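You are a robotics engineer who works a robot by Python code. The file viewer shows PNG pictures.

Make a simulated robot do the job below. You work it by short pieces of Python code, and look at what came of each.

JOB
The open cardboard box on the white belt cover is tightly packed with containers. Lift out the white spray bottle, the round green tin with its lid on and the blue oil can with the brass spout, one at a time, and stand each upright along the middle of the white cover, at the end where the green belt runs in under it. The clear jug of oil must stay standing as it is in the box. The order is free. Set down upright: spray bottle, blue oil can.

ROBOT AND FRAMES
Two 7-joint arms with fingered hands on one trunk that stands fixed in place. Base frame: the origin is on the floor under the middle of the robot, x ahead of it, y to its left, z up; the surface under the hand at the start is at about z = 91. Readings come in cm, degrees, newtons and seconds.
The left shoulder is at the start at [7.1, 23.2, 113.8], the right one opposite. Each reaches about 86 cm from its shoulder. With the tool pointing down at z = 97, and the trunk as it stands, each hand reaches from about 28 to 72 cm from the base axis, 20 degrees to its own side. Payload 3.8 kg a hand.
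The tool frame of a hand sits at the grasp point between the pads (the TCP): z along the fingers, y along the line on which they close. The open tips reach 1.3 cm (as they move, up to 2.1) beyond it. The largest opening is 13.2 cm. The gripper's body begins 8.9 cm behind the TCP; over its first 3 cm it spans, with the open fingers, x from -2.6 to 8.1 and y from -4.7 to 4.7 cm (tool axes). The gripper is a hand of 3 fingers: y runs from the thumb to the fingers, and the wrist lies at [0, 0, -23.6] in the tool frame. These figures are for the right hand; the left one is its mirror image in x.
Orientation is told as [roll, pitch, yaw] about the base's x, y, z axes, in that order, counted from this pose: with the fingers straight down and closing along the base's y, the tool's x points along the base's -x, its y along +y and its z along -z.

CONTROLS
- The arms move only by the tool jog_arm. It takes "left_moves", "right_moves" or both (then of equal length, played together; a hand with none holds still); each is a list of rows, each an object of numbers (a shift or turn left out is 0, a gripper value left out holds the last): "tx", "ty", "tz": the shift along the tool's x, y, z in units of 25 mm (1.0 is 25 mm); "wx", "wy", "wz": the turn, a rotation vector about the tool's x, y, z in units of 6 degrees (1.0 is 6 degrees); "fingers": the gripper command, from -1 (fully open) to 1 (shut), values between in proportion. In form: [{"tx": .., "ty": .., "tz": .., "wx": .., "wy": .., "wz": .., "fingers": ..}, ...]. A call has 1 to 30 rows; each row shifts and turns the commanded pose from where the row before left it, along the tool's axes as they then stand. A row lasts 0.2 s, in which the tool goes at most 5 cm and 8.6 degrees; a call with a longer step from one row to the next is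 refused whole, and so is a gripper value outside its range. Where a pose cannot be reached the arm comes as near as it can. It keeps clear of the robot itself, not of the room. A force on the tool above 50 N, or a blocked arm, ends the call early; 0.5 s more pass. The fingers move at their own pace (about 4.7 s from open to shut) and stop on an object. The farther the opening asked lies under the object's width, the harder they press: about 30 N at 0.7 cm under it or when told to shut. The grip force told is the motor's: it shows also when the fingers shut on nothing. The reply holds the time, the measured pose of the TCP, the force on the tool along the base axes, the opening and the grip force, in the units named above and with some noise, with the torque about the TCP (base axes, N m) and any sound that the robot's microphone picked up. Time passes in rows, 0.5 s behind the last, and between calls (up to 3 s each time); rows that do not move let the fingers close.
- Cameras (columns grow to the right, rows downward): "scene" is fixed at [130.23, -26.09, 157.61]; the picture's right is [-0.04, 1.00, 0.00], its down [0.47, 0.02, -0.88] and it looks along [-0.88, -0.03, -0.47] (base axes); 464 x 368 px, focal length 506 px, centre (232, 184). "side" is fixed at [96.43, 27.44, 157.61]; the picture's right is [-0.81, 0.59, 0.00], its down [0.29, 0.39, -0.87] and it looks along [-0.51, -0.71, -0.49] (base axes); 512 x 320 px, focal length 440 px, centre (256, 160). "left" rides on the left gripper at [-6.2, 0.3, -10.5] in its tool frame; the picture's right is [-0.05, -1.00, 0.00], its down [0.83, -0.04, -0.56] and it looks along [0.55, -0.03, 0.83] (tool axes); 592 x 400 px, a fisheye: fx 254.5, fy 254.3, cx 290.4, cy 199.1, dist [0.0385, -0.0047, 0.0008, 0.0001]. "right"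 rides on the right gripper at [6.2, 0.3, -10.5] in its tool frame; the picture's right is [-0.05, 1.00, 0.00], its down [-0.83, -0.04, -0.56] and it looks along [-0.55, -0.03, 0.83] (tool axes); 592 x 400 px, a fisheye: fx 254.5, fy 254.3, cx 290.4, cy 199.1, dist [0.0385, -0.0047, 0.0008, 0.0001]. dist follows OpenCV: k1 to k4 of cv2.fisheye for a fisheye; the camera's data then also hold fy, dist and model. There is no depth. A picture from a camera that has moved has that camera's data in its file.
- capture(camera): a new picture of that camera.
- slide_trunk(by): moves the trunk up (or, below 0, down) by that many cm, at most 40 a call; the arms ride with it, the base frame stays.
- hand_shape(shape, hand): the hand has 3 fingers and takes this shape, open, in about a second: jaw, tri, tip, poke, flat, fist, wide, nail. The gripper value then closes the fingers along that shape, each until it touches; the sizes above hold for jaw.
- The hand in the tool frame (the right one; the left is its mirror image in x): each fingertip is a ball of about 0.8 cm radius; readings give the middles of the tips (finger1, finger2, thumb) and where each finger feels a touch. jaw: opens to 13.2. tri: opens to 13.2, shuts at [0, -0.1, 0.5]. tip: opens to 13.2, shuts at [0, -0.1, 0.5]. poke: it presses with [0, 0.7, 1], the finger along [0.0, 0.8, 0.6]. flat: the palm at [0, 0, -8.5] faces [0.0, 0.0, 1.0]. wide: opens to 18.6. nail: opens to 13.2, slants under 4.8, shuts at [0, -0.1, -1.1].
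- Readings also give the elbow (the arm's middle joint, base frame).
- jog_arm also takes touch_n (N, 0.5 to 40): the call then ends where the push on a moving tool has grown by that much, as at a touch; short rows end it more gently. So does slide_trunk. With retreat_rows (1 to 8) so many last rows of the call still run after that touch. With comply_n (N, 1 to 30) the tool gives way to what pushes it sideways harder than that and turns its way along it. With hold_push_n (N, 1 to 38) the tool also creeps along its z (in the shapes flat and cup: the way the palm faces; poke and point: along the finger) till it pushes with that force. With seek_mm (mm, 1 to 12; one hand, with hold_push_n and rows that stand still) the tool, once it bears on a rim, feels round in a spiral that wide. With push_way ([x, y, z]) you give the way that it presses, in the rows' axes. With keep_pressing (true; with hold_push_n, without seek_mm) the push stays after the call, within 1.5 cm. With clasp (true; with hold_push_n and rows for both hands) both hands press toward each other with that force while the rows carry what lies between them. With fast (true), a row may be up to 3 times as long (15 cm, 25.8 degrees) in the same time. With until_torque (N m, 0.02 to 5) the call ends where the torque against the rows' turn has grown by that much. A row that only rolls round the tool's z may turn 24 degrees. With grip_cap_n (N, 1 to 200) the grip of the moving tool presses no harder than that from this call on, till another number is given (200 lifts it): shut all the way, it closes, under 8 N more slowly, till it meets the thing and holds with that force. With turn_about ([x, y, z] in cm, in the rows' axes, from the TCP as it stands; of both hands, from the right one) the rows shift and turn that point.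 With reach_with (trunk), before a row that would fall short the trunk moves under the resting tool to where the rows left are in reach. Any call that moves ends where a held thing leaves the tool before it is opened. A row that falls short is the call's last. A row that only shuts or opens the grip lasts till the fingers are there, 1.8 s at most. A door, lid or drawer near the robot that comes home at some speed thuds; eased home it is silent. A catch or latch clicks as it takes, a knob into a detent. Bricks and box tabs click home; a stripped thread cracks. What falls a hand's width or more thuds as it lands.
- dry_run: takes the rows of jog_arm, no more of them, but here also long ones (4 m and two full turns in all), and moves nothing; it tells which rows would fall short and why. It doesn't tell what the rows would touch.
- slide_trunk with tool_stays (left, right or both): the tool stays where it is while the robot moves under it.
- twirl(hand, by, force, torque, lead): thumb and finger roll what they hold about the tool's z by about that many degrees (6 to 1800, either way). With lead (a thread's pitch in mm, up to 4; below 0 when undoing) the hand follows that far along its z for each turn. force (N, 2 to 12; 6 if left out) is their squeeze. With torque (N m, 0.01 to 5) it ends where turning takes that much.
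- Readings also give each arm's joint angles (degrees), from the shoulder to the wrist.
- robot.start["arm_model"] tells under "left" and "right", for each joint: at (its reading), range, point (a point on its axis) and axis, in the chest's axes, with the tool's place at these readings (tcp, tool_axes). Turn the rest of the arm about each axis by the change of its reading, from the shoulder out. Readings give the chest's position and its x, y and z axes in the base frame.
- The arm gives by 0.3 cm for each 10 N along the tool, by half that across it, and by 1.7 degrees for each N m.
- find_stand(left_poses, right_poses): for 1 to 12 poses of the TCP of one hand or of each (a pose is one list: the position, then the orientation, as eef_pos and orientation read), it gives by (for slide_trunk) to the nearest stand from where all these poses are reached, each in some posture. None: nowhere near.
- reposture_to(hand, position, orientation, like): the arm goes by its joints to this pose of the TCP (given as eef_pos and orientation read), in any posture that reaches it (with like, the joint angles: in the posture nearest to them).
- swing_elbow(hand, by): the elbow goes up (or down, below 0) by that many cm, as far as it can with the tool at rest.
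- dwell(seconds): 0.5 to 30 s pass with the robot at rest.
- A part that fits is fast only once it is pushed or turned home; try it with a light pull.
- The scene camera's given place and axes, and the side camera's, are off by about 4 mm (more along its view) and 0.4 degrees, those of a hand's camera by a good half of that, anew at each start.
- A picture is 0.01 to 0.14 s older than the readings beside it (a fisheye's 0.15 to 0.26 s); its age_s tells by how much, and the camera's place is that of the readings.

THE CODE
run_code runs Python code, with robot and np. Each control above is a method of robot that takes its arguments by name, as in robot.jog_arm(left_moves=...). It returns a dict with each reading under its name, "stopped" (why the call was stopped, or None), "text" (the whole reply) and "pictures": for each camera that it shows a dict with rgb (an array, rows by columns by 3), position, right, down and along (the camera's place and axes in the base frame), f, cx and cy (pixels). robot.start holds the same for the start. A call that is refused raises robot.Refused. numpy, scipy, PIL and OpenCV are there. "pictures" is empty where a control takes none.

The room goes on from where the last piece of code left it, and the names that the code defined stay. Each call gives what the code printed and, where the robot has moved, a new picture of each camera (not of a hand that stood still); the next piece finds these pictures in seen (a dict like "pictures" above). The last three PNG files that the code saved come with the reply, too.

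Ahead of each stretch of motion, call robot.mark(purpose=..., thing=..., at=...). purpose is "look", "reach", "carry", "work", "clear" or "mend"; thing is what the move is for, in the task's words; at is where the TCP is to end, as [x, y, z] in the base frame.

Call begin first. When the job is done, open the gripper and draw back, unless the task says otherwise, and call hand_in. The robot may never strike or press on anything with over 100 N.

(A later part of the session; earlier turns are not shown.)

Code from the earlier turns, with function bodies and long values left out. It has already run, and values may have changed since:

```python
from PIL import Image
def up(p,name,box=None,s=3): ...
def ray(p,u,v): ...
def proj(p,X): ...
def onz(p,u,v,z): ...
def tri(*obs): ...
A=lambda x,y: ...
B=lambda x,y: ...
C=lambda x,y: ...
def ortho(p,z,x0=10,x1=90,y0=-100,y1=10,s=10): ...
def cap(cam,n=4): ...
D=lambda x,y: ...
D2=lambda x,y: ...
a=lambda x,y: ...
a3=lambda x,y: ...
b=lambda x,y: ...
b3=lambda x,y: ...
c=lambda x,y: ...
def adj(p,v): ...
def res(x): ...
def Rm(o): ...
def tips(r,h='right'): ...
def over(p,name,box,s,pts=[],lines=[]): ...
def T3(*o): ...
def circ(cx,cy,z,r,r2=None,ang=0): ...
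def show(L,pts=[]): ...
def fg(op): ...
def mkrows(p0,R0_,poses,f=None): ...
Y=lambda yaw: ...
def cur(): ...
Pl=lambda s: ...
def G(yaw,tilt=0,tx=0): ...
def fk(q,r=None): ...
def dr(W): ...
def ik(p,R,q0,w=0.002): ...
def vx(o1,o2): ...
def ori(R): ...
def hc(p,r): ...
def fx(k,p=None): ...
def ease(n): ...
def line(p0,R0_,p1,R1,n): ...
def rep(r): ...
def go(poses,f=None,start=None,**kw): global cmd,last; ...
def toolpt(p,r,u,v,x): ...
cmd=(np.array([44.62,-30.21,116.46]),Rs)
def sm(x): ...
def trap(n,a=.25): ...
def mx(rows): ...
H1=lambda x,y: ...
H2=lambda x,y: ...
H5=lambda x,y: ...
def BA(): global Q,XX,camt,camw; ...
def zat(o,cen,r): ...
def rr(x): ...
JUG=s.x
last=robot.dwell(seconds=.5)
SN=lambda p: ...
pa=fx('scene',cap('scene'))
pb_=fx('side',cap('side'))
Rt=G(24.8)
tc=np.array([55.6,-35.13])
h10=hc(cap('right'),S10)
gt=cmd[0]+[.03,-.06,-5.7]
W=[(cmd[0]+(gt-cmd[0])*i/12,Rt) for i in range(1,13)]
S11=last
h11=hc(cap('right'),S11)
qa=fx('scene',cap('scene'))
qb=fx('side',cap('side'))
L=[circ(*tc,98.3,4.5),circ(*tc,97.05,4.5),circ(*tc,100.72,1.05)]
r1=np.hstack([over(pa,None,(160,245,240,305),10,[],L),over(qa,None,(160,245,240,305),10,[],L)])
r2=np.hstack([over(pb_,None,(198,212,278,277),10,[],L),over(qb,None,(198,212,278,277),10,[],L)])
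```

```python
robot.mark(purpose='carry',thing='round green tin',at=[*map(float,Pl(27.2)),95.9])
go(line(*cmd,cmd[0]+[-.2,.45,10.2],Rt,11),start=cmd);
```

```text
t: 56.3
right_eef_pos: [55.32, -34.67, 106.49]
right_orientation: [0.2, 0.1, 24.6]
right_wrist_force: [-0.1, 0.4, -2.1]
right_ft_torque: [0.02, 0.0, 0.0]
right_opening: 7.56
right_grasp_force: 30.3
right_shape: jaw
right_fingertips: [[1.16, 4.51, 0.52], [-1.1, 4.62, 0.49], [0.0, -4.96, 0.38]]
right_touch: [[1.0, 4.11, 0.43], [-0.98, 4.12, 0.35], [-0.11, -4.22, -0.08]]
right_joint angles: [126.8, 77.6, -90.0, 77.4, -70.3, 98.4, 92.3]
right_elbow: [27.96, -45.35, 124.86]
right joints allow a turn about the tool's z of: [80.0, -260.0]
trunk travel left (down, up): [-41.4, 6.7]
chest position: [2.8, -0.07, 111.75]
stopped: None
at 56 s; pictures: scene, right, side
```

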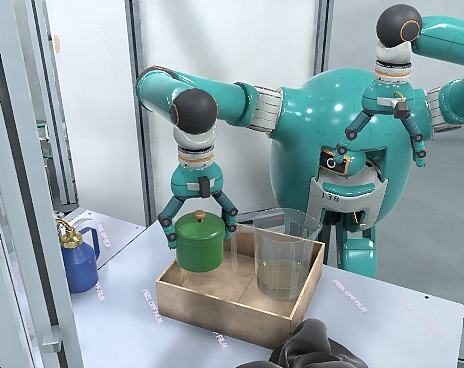

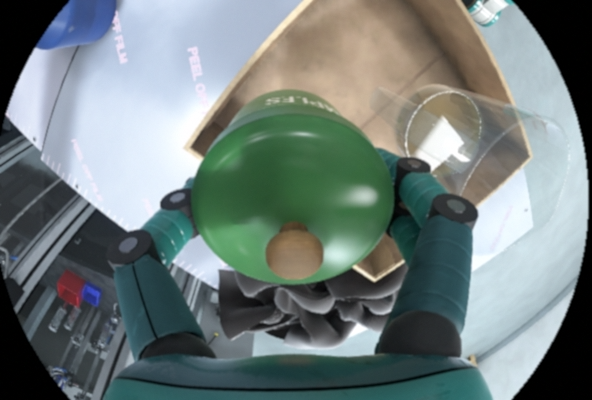

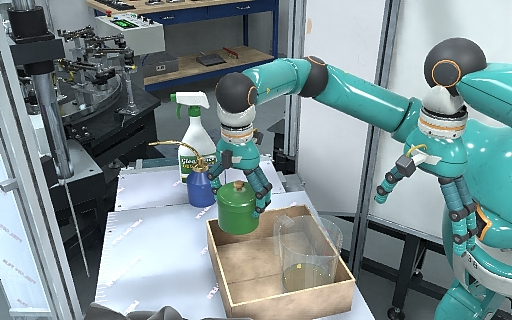

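```python
print(SN(XX['bFR']),SN(XX['bBR']),SN([50.02,-60.25]))
p0=cmd[0].copy();pe=np.array([*Pl(27.1),97.1])
c1=np.array([*(p0[:2]+(pe[:2]-p0[:2])*.85),p0[2]]);c2=np.array([*pe[:2],p0[2]+1.5])
tt=np.linspace(0,1,300)[:,None];Bz=(1-tt)**3*p0+3*(1-tt)**2*tt*c1+3*(1-tt)*tt**2*c2+tt**3*pe
def along(Bz,ss):
    d=np.r_[0,np.cumsum(np.linalg.norm(np.diff(Bz,axis=0),axis=1))];d/=d[-1]
    return [np.array([np.interp(s,d,Bz[:,k]) for k in range(3)]) for s in ss]
W=[(p,Rt) for p in along(Bz,trap(18))]
for p,R in W[5:]:print(SN(p),round(p[2]-5.2,1))
rows=mkrows(*cmd,W);mx(rows)
t=robot.dry_run(right_moves=rows)['text'];print(t)
if t.startswith('every'):
    robot.mark(purpose='carry',thing='round green tin',at=[float(pe[0]),float(pe[1]),95.9])
    go(W,start=cmd)
    if not last['stopped']:
        go([(cmd[0]-[0,0,.2*i],Rt) for i in range(1,10)],start=cmd,touch_n=4.0)
```

```text
(37.56, 0.55) (35.82, -22.52) (17.53, -0.05)
(36.76, -3.53) 101.6
(35.1, -2.92) 101.6
(33.45, -2.32) 101.5
(31.8, -1.71) 101.4
(30.19, -1.13) 100.9
(28.78, -0.61) 100.0
(27.86, -0.28) 98.6
(27.41, -0.11) 96.9
(27.2, -0.04) 95.1
(27.12, -0.01) 93.6
(27.1, -0.0) 92.5
(27.1, -0.0) 92.0
(27.1, -0.0) 91.9
0.0 1.7640813060580527
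every row is in reach
right fingertips at the last pose, as now bent (base frame): [[51.0, -48.0, 96.5], [53.1, -46.9, 96.5], [56.0, -56.1, 96.7]]
t: 60.1
right_eef_pos: [53.91, -51.6, 97.07]
right_orientation: [-0.3, 0.1, 24.6]
right_wrist_force: [-0.1, 0.6, -2.8]
right_ft_torque: [0.07, 0.03, 0.03]
right_opening: 7.56
right_grasp_force: 30.3
right_shape: jaw
right_fingertips: [[1.16, 4.51, 0.52], [-1.1, 4.62, 0.49], [0.0, -4.96, 0.38]]
right_touch: [[0.94, 4.1, 0.33], [-0.96, 4.11, 0.41], [-0.08, -4.33, -0.07]]
right_joint angles: [113.8, 87.8, -94.3, 67.4, -72.8, 88.2, 68.0]
right_elbow: [24.01, -49.63, 120.75]
right joints allow a turn about the tool's z of: [100.0, -240.0]
trunk travel left (down, up): [-41.4, 6.7]
chest position: [2.82, -0.03, 111.58]
stopped: None
t: 62.1
right_eef_pos: [53.91, -51.76, 96.11]
right_orientation: [-0.3, 0.1, 24.7]
right_wrist_force: [-0.2, 0.0, -2.0]
right_ft_torque: [0.01, -0.04, 0.02]
right_opening: 7.55
right_grasp_force: 30.2
right_shape: jaw
right_fingertips: [[1.16, 4.51, 0.52], [-1.1, 4.62, 0.49], [0.0, -4.96, 0.38]]
right_touch: [[0.99, 4.12, 0.37], [-1.06, 4.06, 0.37], [-0.13, -4.33, -0.02]]
right_joint angles: [112.5, 87.7, -94.2, 67.6, -72.7, 87.0, 68.0]
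right_elbow: [23.63, -50.25, 120.55]
right joints allow a turn about the tool's z of: [100.0, -240.0]
trunk travel left (down, up): [-41.4, 6.8]
chest position: [2.81, -0.02, 111.57]
stopped in row 8 (right hand): the force on the tool changed by as much as was asked; the commanded pose now lies on the row's line, as far along as the tool got
stopped: stopped in row 8 (right hand): the force on the tool changed by as much as was asked; the commanded pose now lies on the row's line, as far along as the tool got
at 62 s; pictures: scene, right, side
```

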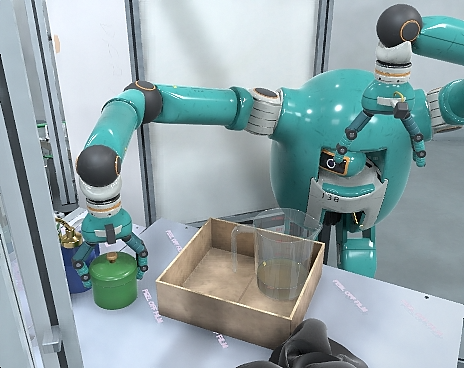

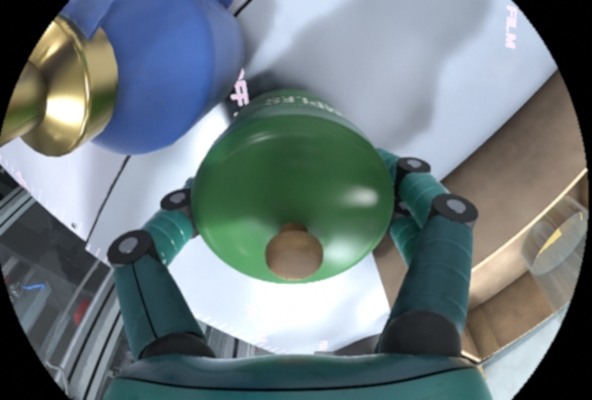

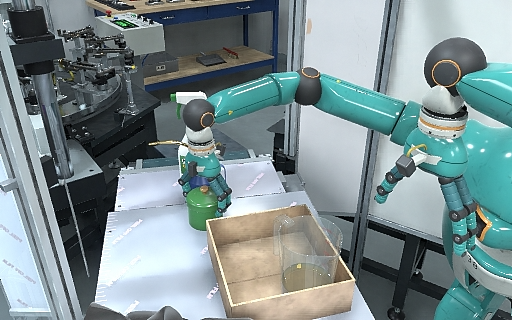

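```python
p=np.array([*cmd[0][:2],96.1]);p1=p-[0,0,.2];pk=np.array([p[0],p[1],100.8])
robot.mark(purpose='mend',thing='lid of the round green tin',at=pk.tolist())
W=[(p1,Rt)]*3+line(p1,Rt,pk,Rt,5)
go(W,[1.0]+[fg(10.2)]*7,start=(p,Rt));
```

```text
t: 65.1
right_eef_pos: [53.88, -51.63, 100.81]
right_orientation: [-0.3, 0.1, 24.6]
right_wrist_force: [0.0, 0.9, -0.5]
right_ft_torque: [0.01, 0.01, -0.04]
right_opening: 10.1
right_grasp_force: 0.1
right_shape: jaw
right_fingertips: [[1.28, 5.95, 0.51], [-1.22, 5.87, 0.45], [0.03, -6.05, 0.38]]
right_joint angles: [116.9, 87.5, -92.0, 64.8, -74.0, 93.8, 67.2]
right_elbow: [24.44, -49.84, 121.86]
right joints allow a turn about the tool's z of: [100.0, -240.0]
trunk travel left (down, up): [-41.4, 6.8]
chest position: [2.81, -0.02, 111.58]
heard: snap
stopped: None
at 65 s; pictures: scene, right, side
```

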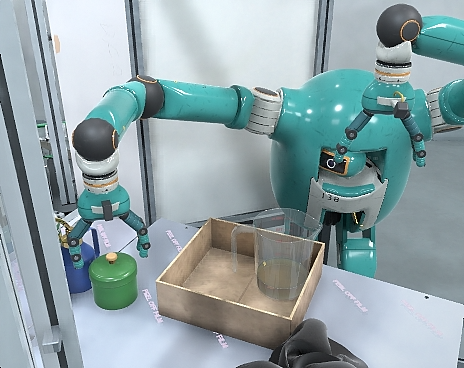

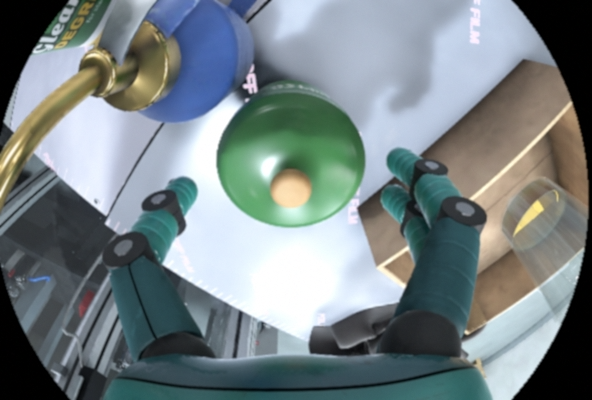

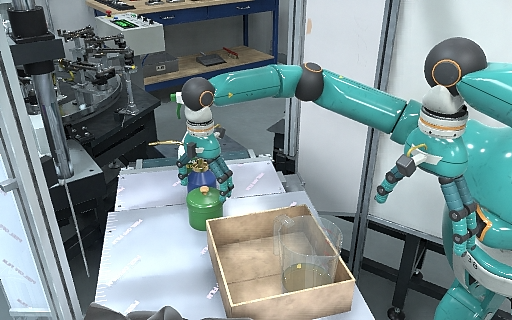

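```python
P12=dict(seen);S12=last
h12=hc(cap('right'),S12);ra=fx('scene',cap('scene'));rb=fx('side',cap('side'))
def knobuv(p,u,v,w):
    im=p['rgb'].astype(float);x0,y0=int(u-w),int(v-w);s=im[y0:y0+2*w,x0:x0+2*w]
    m=np.clip((s[...,0]-s[...,1]+8)/16,0,1)*(s[...,0]>110)
    yy,xx=np.mgrid[:2*w,:2*w];m*=np.hypot(xx+.5+x0-u,yy+.5+y0-v)<w
    return (p,x0+.5+(m*xx).sum()/m.sum(),y0+.5+(m*yy).sum()/m.sum())
k0=[knobuv(pa,197.7,262.5,7),knobuv(pb_,237,224,6),knobuv(h10,286,175,23)]
k1=[knobuv(ra,111,257,7),knobuv(rb,204.5,189,6),knobuv(h12,290,188,25)]
print(tri(*k0),tri(*k1),tri(*k0[:2]),tri(*k1[:2]))
K0,K1=tri(*k0)[0],tri(*k1)[0];d=K1-K0;print(d)
L0=[circ(*K0[:2],98.3,4.5),circ(*K0[:2],97.05,4.5),circ(*K0[:2],91.35,4.3)];L1=[l+d for l in L0]
r1=np.hstack([over(pb_,None,(202,212,272,277),12,[],L0),over(rb,None,(170,175,240,240),12,[],L1)])
r2=np.hstack([over(ra,None,(78,247,148,312),12),over(ra,None,(78,247,148,312),12,[],L1)])
Image.fromarray(np.vstack([r1,r2])).save('a.png')
```

```text
(array([ 55.52, -35.13, 100.64]), [0.08, 0.08, 0.04]) (array([ 54.09, -51.45, 100.34]), [0.09, 0.16, 0.12]) (array([ 55.61, -35.06, 100.73]), [0.06, 0.06]) (array([ 53.92, -51.52, 100.2 ]), [0.1, 0.1])
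[ -1.43 -16.32  -0.3 ]
at 65 s; pictures: a.png
```

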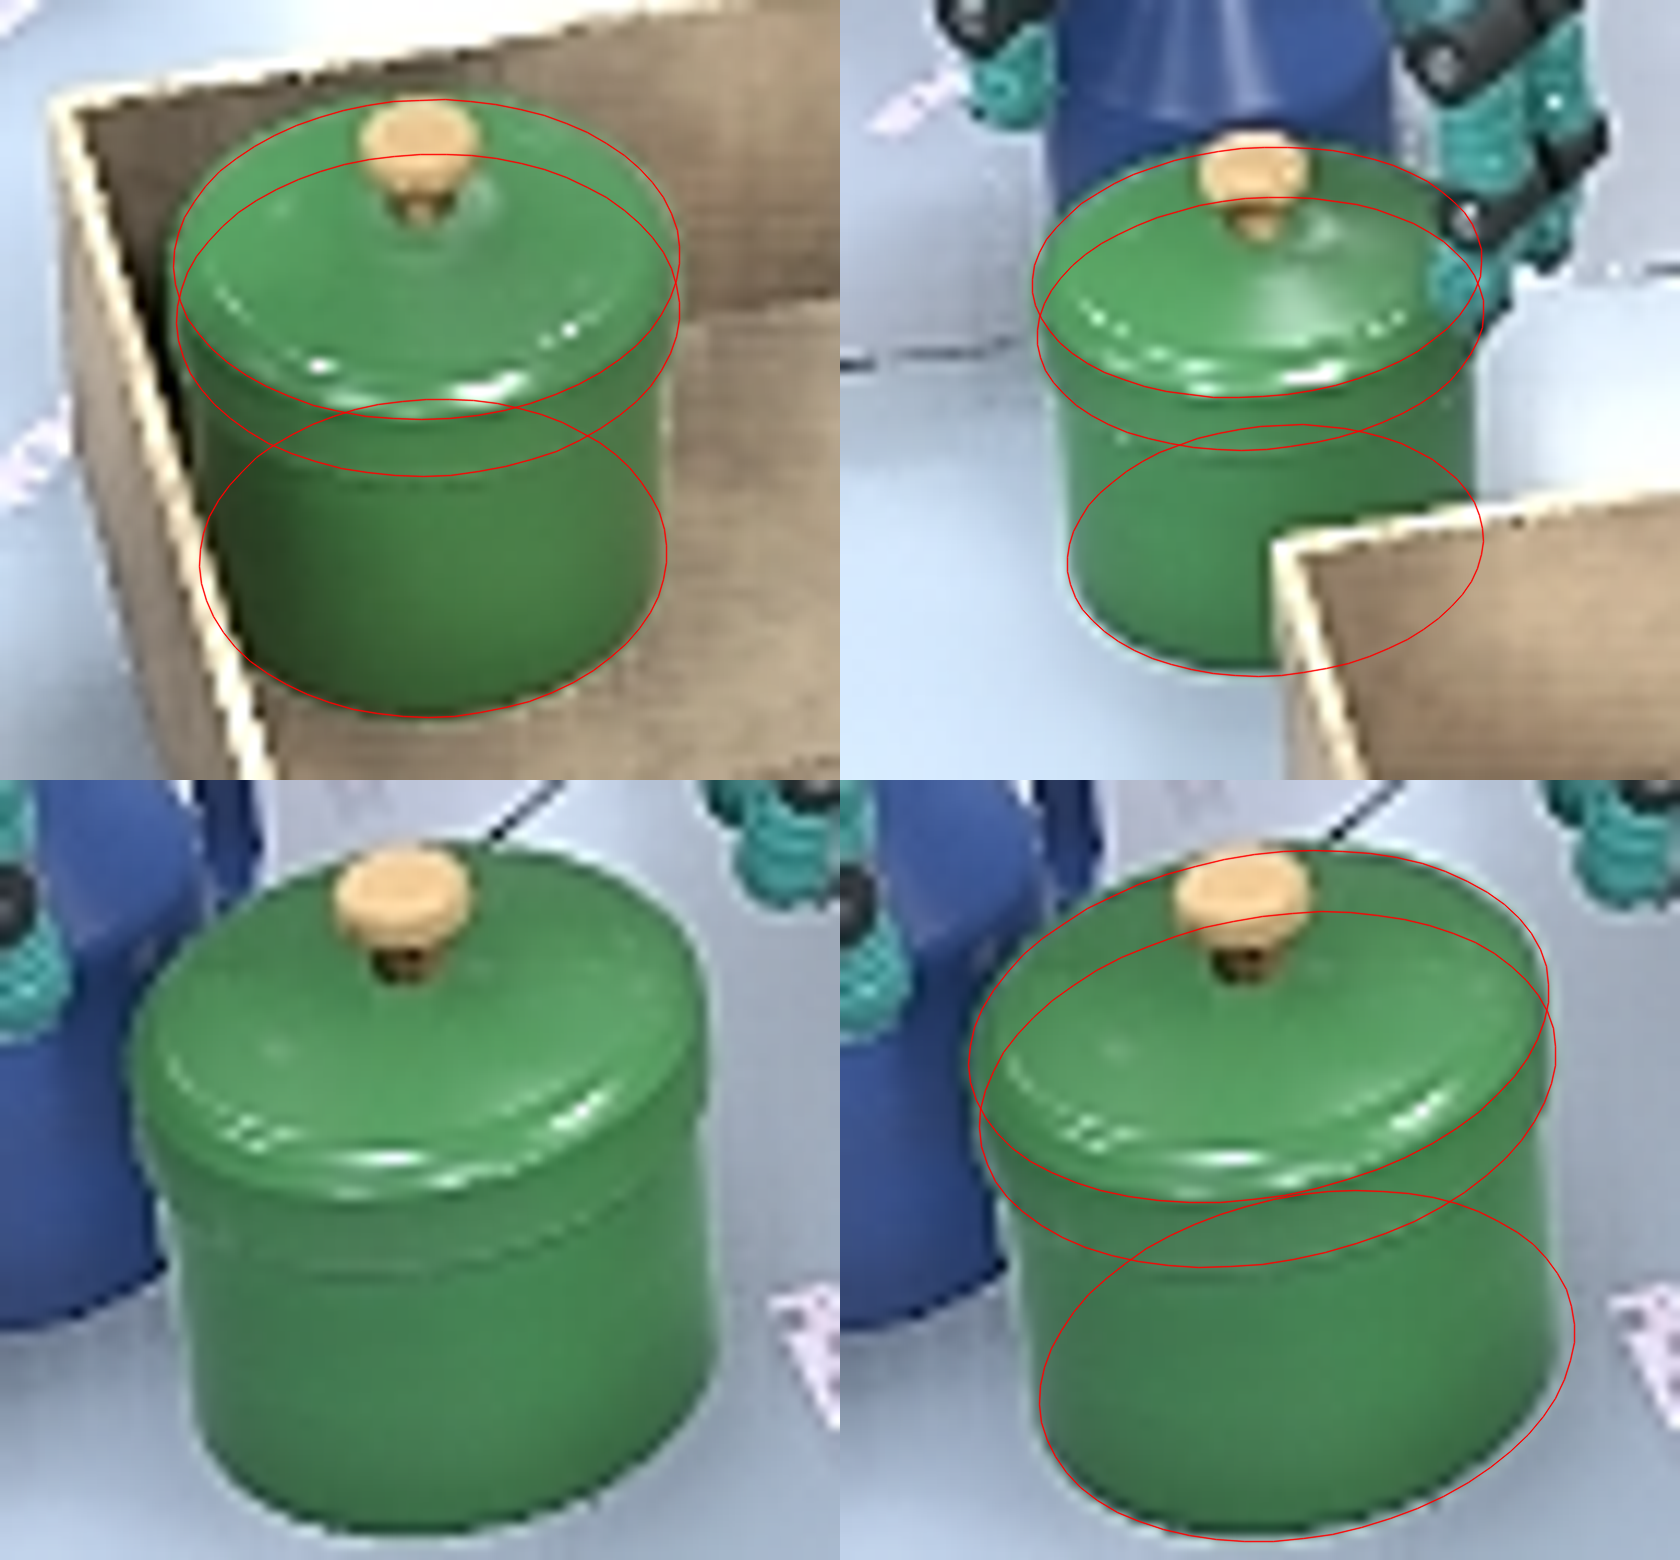

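```python
kh=onz(*k1[2],100.35);print(kh)
sh=(kh[:2]-.2*Rt[:2,1])-np.array(S12['right_eef_pos'][:2]);print(sh)
pk=cmd[0]+[*sh,0]
robot.mark(purpose='work',thing='lid of the round green tin',at=pk.tolist())
go([(pk,Rt)]*4,[fg(5.5),1,1,1],start=cmd,grip_cap_n=20)
```

```text
[ 54.19999874 -51.51641768 100.35      ]
[ 0.40388916 -0.06797317]
t: 69.5
right_eef_pos: [54.29, -51.78, 100.81]
right_orientation: [-0.3, 0.1, 24.6]
right_wrist_force: [-0.4, -0.3, -0.3]
right_mean force: [-0.28, 0.39, 0.38]
right_ft_torque: [-0.02, 0.05, 0.03]
right_opening: 1.34
right_grasp_force: 14.0
right_shape: jaw
right_fingertips: [[1.17, 1.49, 0.45], [-1.23, 0.65, 0.41], [0.02, -1.51, 0.34]]
right_touch: [[0.84, 0.97, 0.43], [-0.6, 0.49, 0.42], [0.09, -0.97, 0.35]]
right_joint angles: [116.7, 86.5, -92.0, 63.1, -74.0, 93.9, 66.6]
right_elbow: [24.57, -49.45, 121.88]
right joints allow a turn about the tool's z of: [100.0, -240.0]
trunk travel left (down, up): [-41.4, 6.8]
chest position: [2.81, -0.02, 111.58]
heard: pop
stopped: None
at 70 s; pictures: scene, right, side
```

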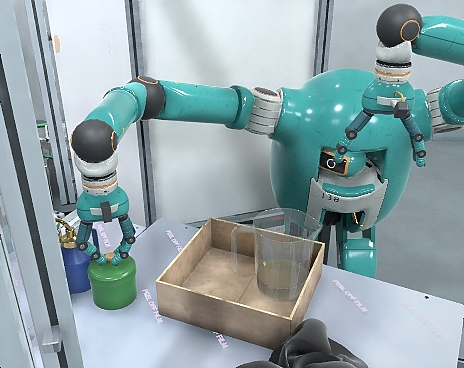

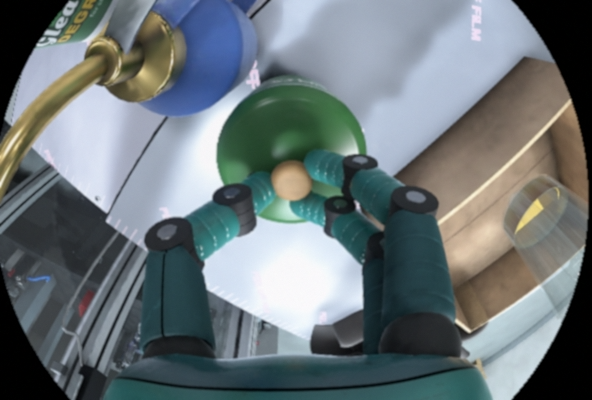

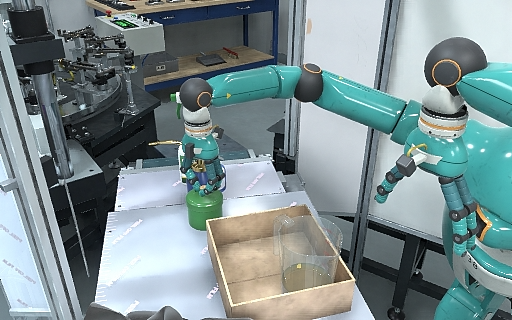

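```python
P13=dict(seen);S13=last
robot.mark(purpose='work',thing='lid of the round green tin',at=(cmd[0]-[0,0,.2]).tolist())
go([cmd]*6,start=cmd,hold_push_n=15);
```

```text
t: 70.9
right_eef_pos: [54.46, -51.72, 100.5]
right_orientation: [-0.4, 0.0, 24.5]
right_wrist_force: [0.1, -2.7, 14.2]
right_mean force: [0.41, -1.73, 12.13]
right_ft_torque: [-0.06, 0.07, 0.0]
right_opening: 1.38
right_grasp_force: 19.6
right_shape: jaw
right_fingertips: [[1.17, 1.49, 0.45], [-1.15, 0.61, 0.45], [0.02, -1.52, 0.35]]
right_touch: [[1.07, 1.16, 0.58], [-0.68, 0.41, 0.24], [0.09, -1.05, 0.44]]
right_joint angles: [116.2, 86.5, -91.8, 63.3, -74.0, 93.2, 66.7]
right_elbow: [24.04, -49.41, 121.69]
right joints allow a turn about the tool's z of: [100.0, -240.0]
trunk travel left (down, up): [-41.4, 6.8]
chest position: [2.79, 0.04, 111.53]
heard: snap
stopped: None
at 71 s; pictures: scene, side
```

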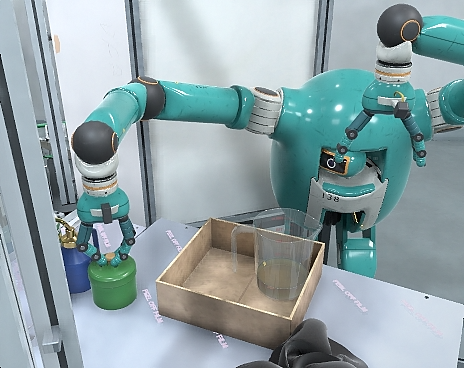

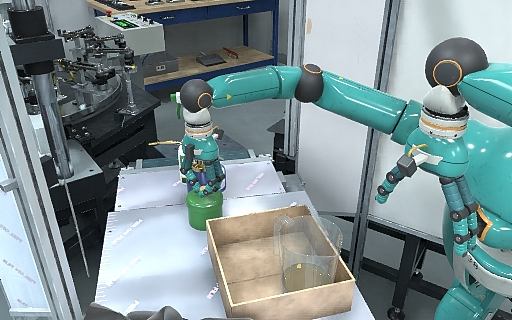

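```python
p=np.array([*cmd[0][:2],100.5]);pe=np.array([48,-45,117.])
robot.mark(purpose='clear',thing='round green tin',at=pe.tolist())
tt=np.linspace(0,1,200)[:,None];Bz=(1-tt)**2*p+2*(1-tt)*tt*(p+[0,0,11])+tt**2*pe
W=[(p,Rt)]+[(q,Rt) for q in along(Bz,trap(12,.3))]
print(robot.dry_run(right_moves=mkrows(p,Rt,W))['text'])
go(W,[fg(4.5)]*3+[-1]*10,start=(p,Rt));
```

```text
every row is in reach
right fingertips at the last pose, as now bent (base frame): [[46.2, -44.2, 115.8], [48.7, -44.0, 115.8], [48.5, -46.4, 116.0]]
t: 74.8
right_eef_pos: [47.87, -45.16, 116.23]
right_orientation: [-0.1, 0.1, 25.0]
right_wrist_force: [0.2, 0.0, -1.1]
right_ft_torque: [0.02, -0.04, 0.01]
right_opening: 13.11
right_grasp_force: 0.1
right_shape: jaw
right_fingertips: [[1.16, 7.33, 0.48], [-1.26, 7.42, 0.47], [-0.02, -7.46, 0.4]]
right_joint angles: [137.0, 90.2, -87.5, 73.7, -72.9, 115.2, 80.0]
right_elbow: [21.66, -49.14, 126.44]
right joints allow a turn about the tool's z of: [90.0, -250.0]
trunk travel left (down, up): [-41.4, 6.8]
chest position: [2.87, -0.03, 111.5]
stopped: None
at 75 s; pictures: scene, right, side
```

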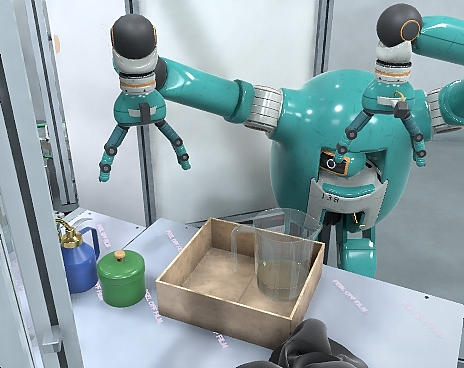

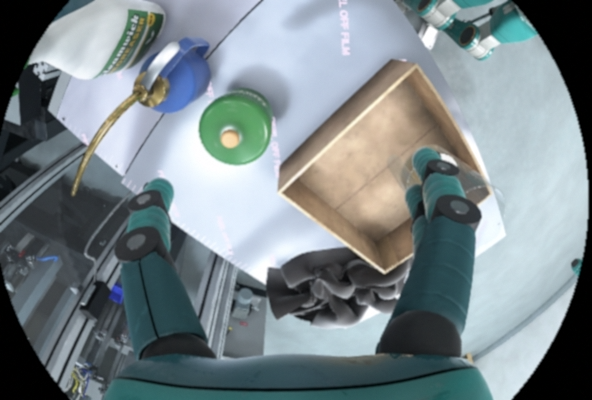

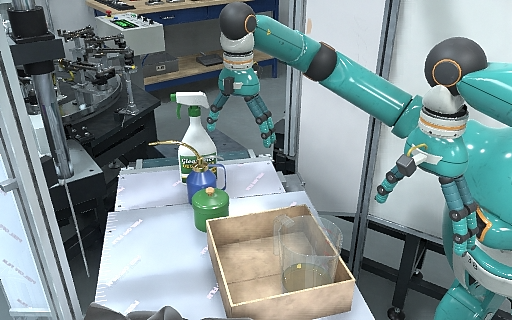

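```python
S14=last
h14=hc(cap('right'),S14);sa=fx('scene',cap('scene'));sb=fx('side',cap('side'))
k2=[knobuv(sa,119.5,255,7),knobuv(sb,210.5,191,6),knobuv(h14,230,139,13)]
print(tri(*k2),tri(*k2[:2]));K2=tri(*k2)[0];print('tin',SN(K1),'->',SN(K2))
L2=[l+K2-K0 for l in L0]
r1=np.hstack([over(sa,None,(86,245,156,310),12),over(sa,None,(86,245,156,310),12,[],L2)])
r2=np.hstack([over(sb,None,(176,175,246,240),12),over(sb,None,(176,175,246,240),12,[],L2)])
Image.fromarray(np.vstack([r1,r2])).save('a.png')
mid=np.array([[*Pl(s),90.9] for s in np.linspace(0,37,20)])
over(h14,'b.png',(0,0,520,300),3,[XX['bFR'],XX['bBR'],XX['bFL']],[mid])
i1=over(sb,None,(100,80,370,320),4,[XX['bFR'],XX['bBL'],XX['bFL']],[mid,circ(*JUG)])
Image.fromarray(i1).save('c.png')
```

```text
(array([ 53.2 , -50.18, 100.29]), [0.09, 0.09, 0.05]) (array([ 53.23, -50.13, 100.32]), [0.09, 0.09])
tin (27.22, 0.01) -> (28.01, -1.33)
at 75 s; pictures: a.png, b.png, c.png
```

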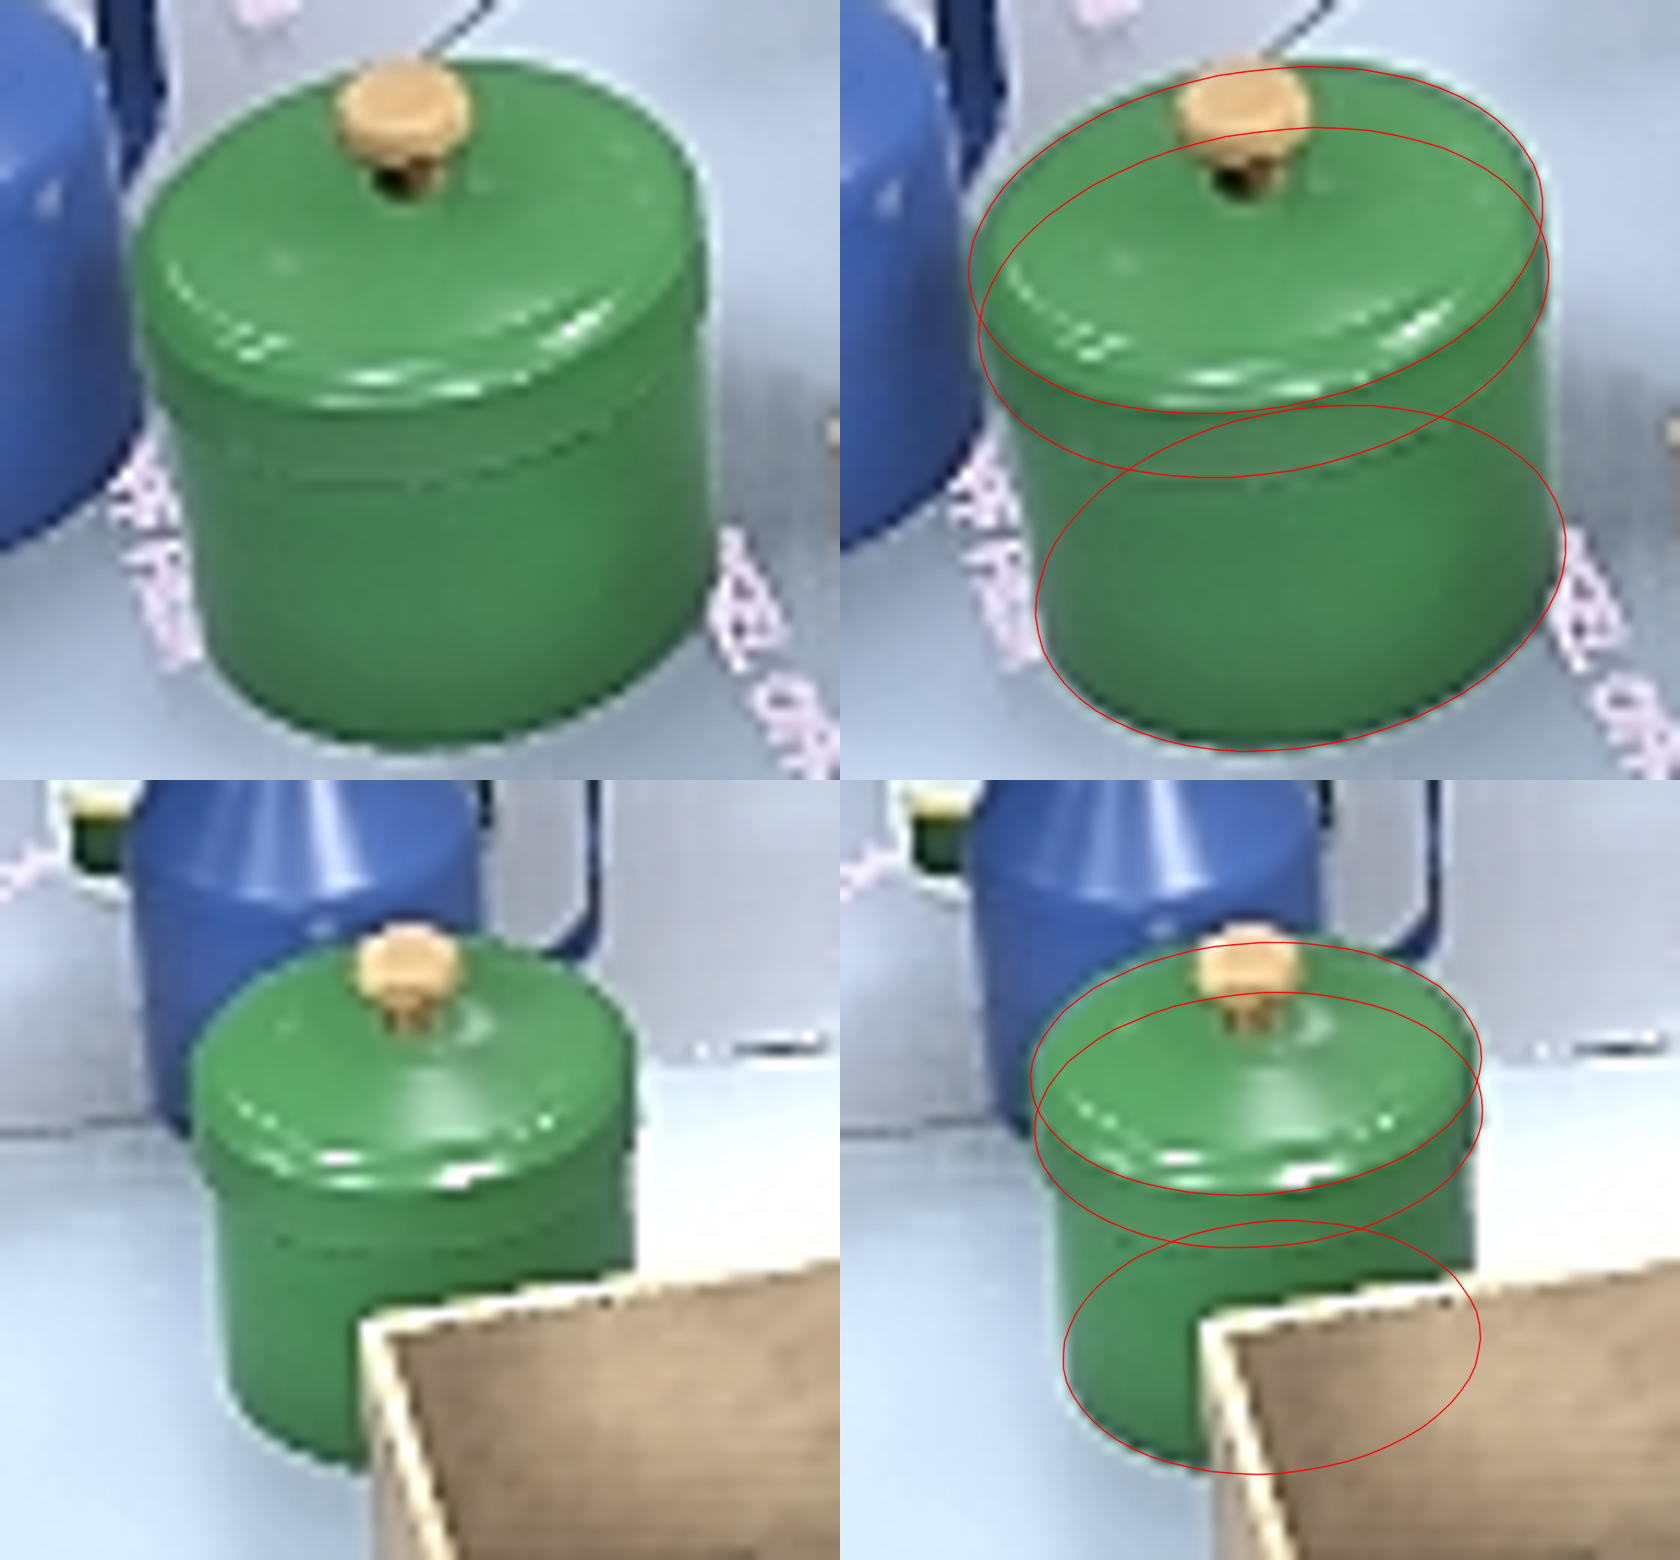

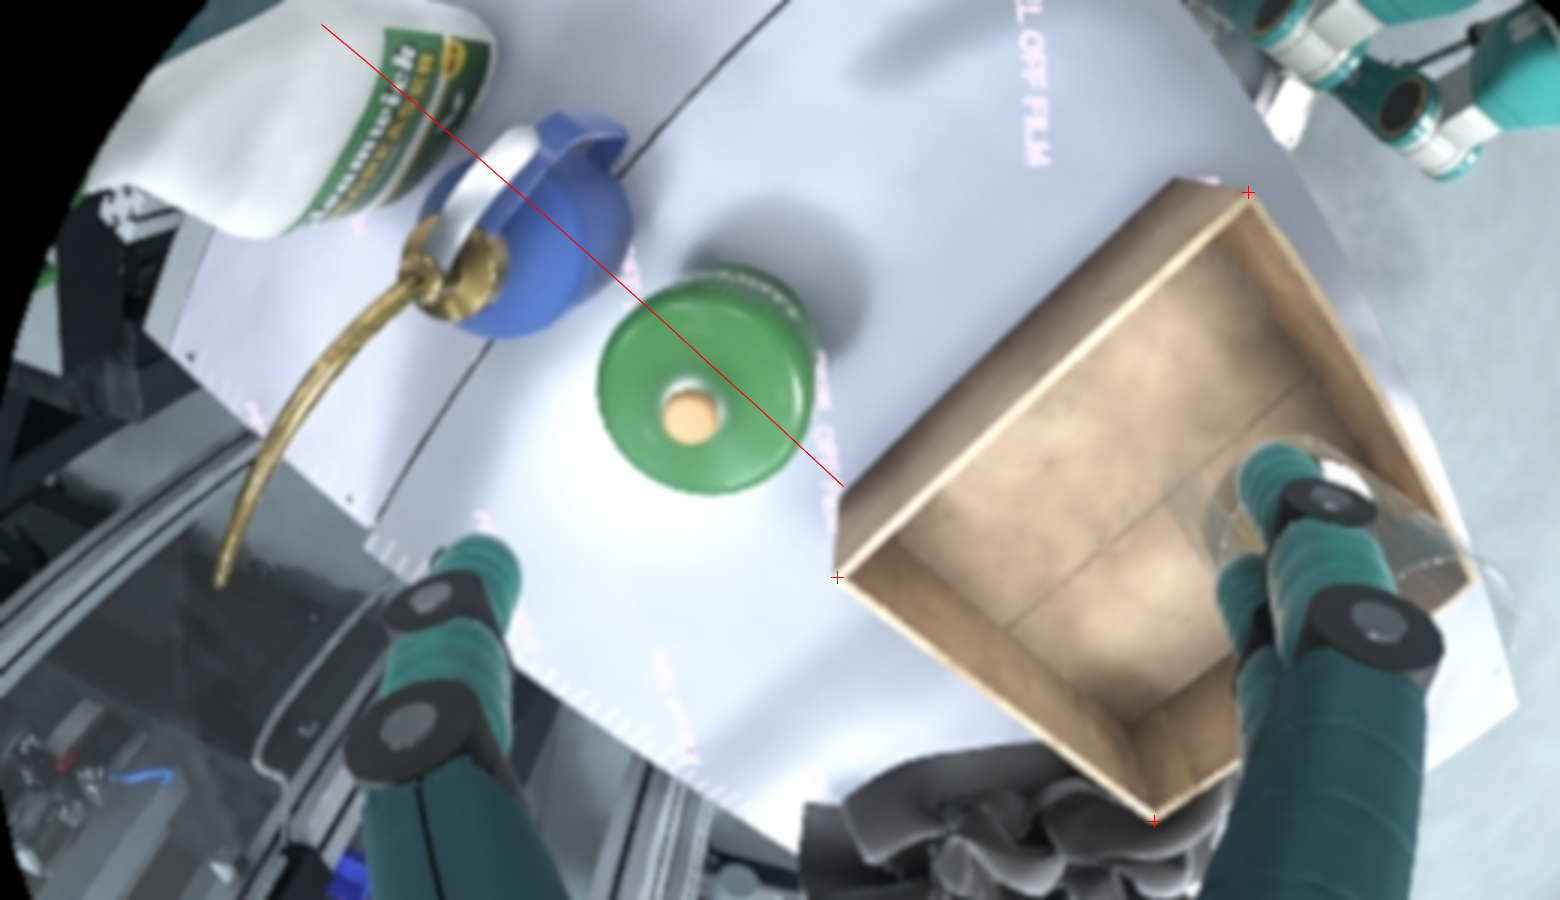

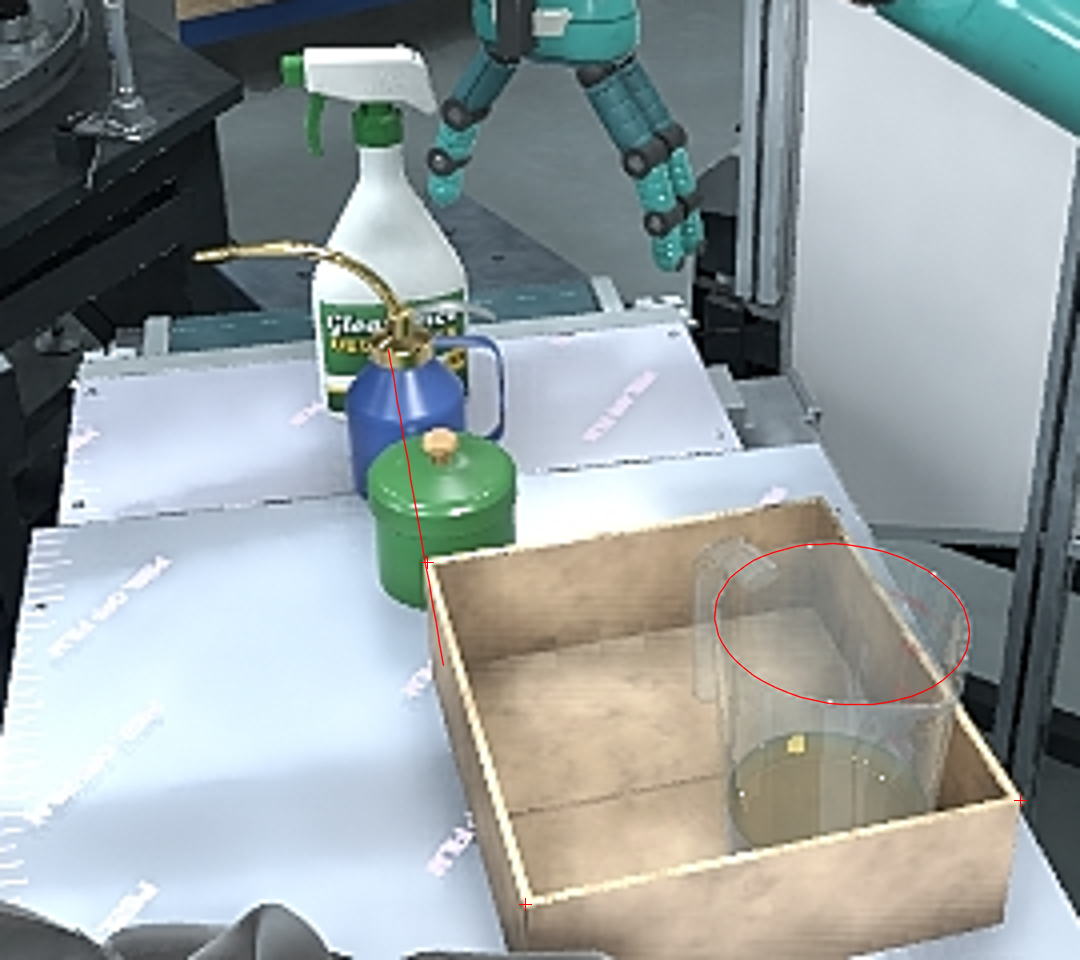

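Request:
hand_in()

```text
Handed in.
```

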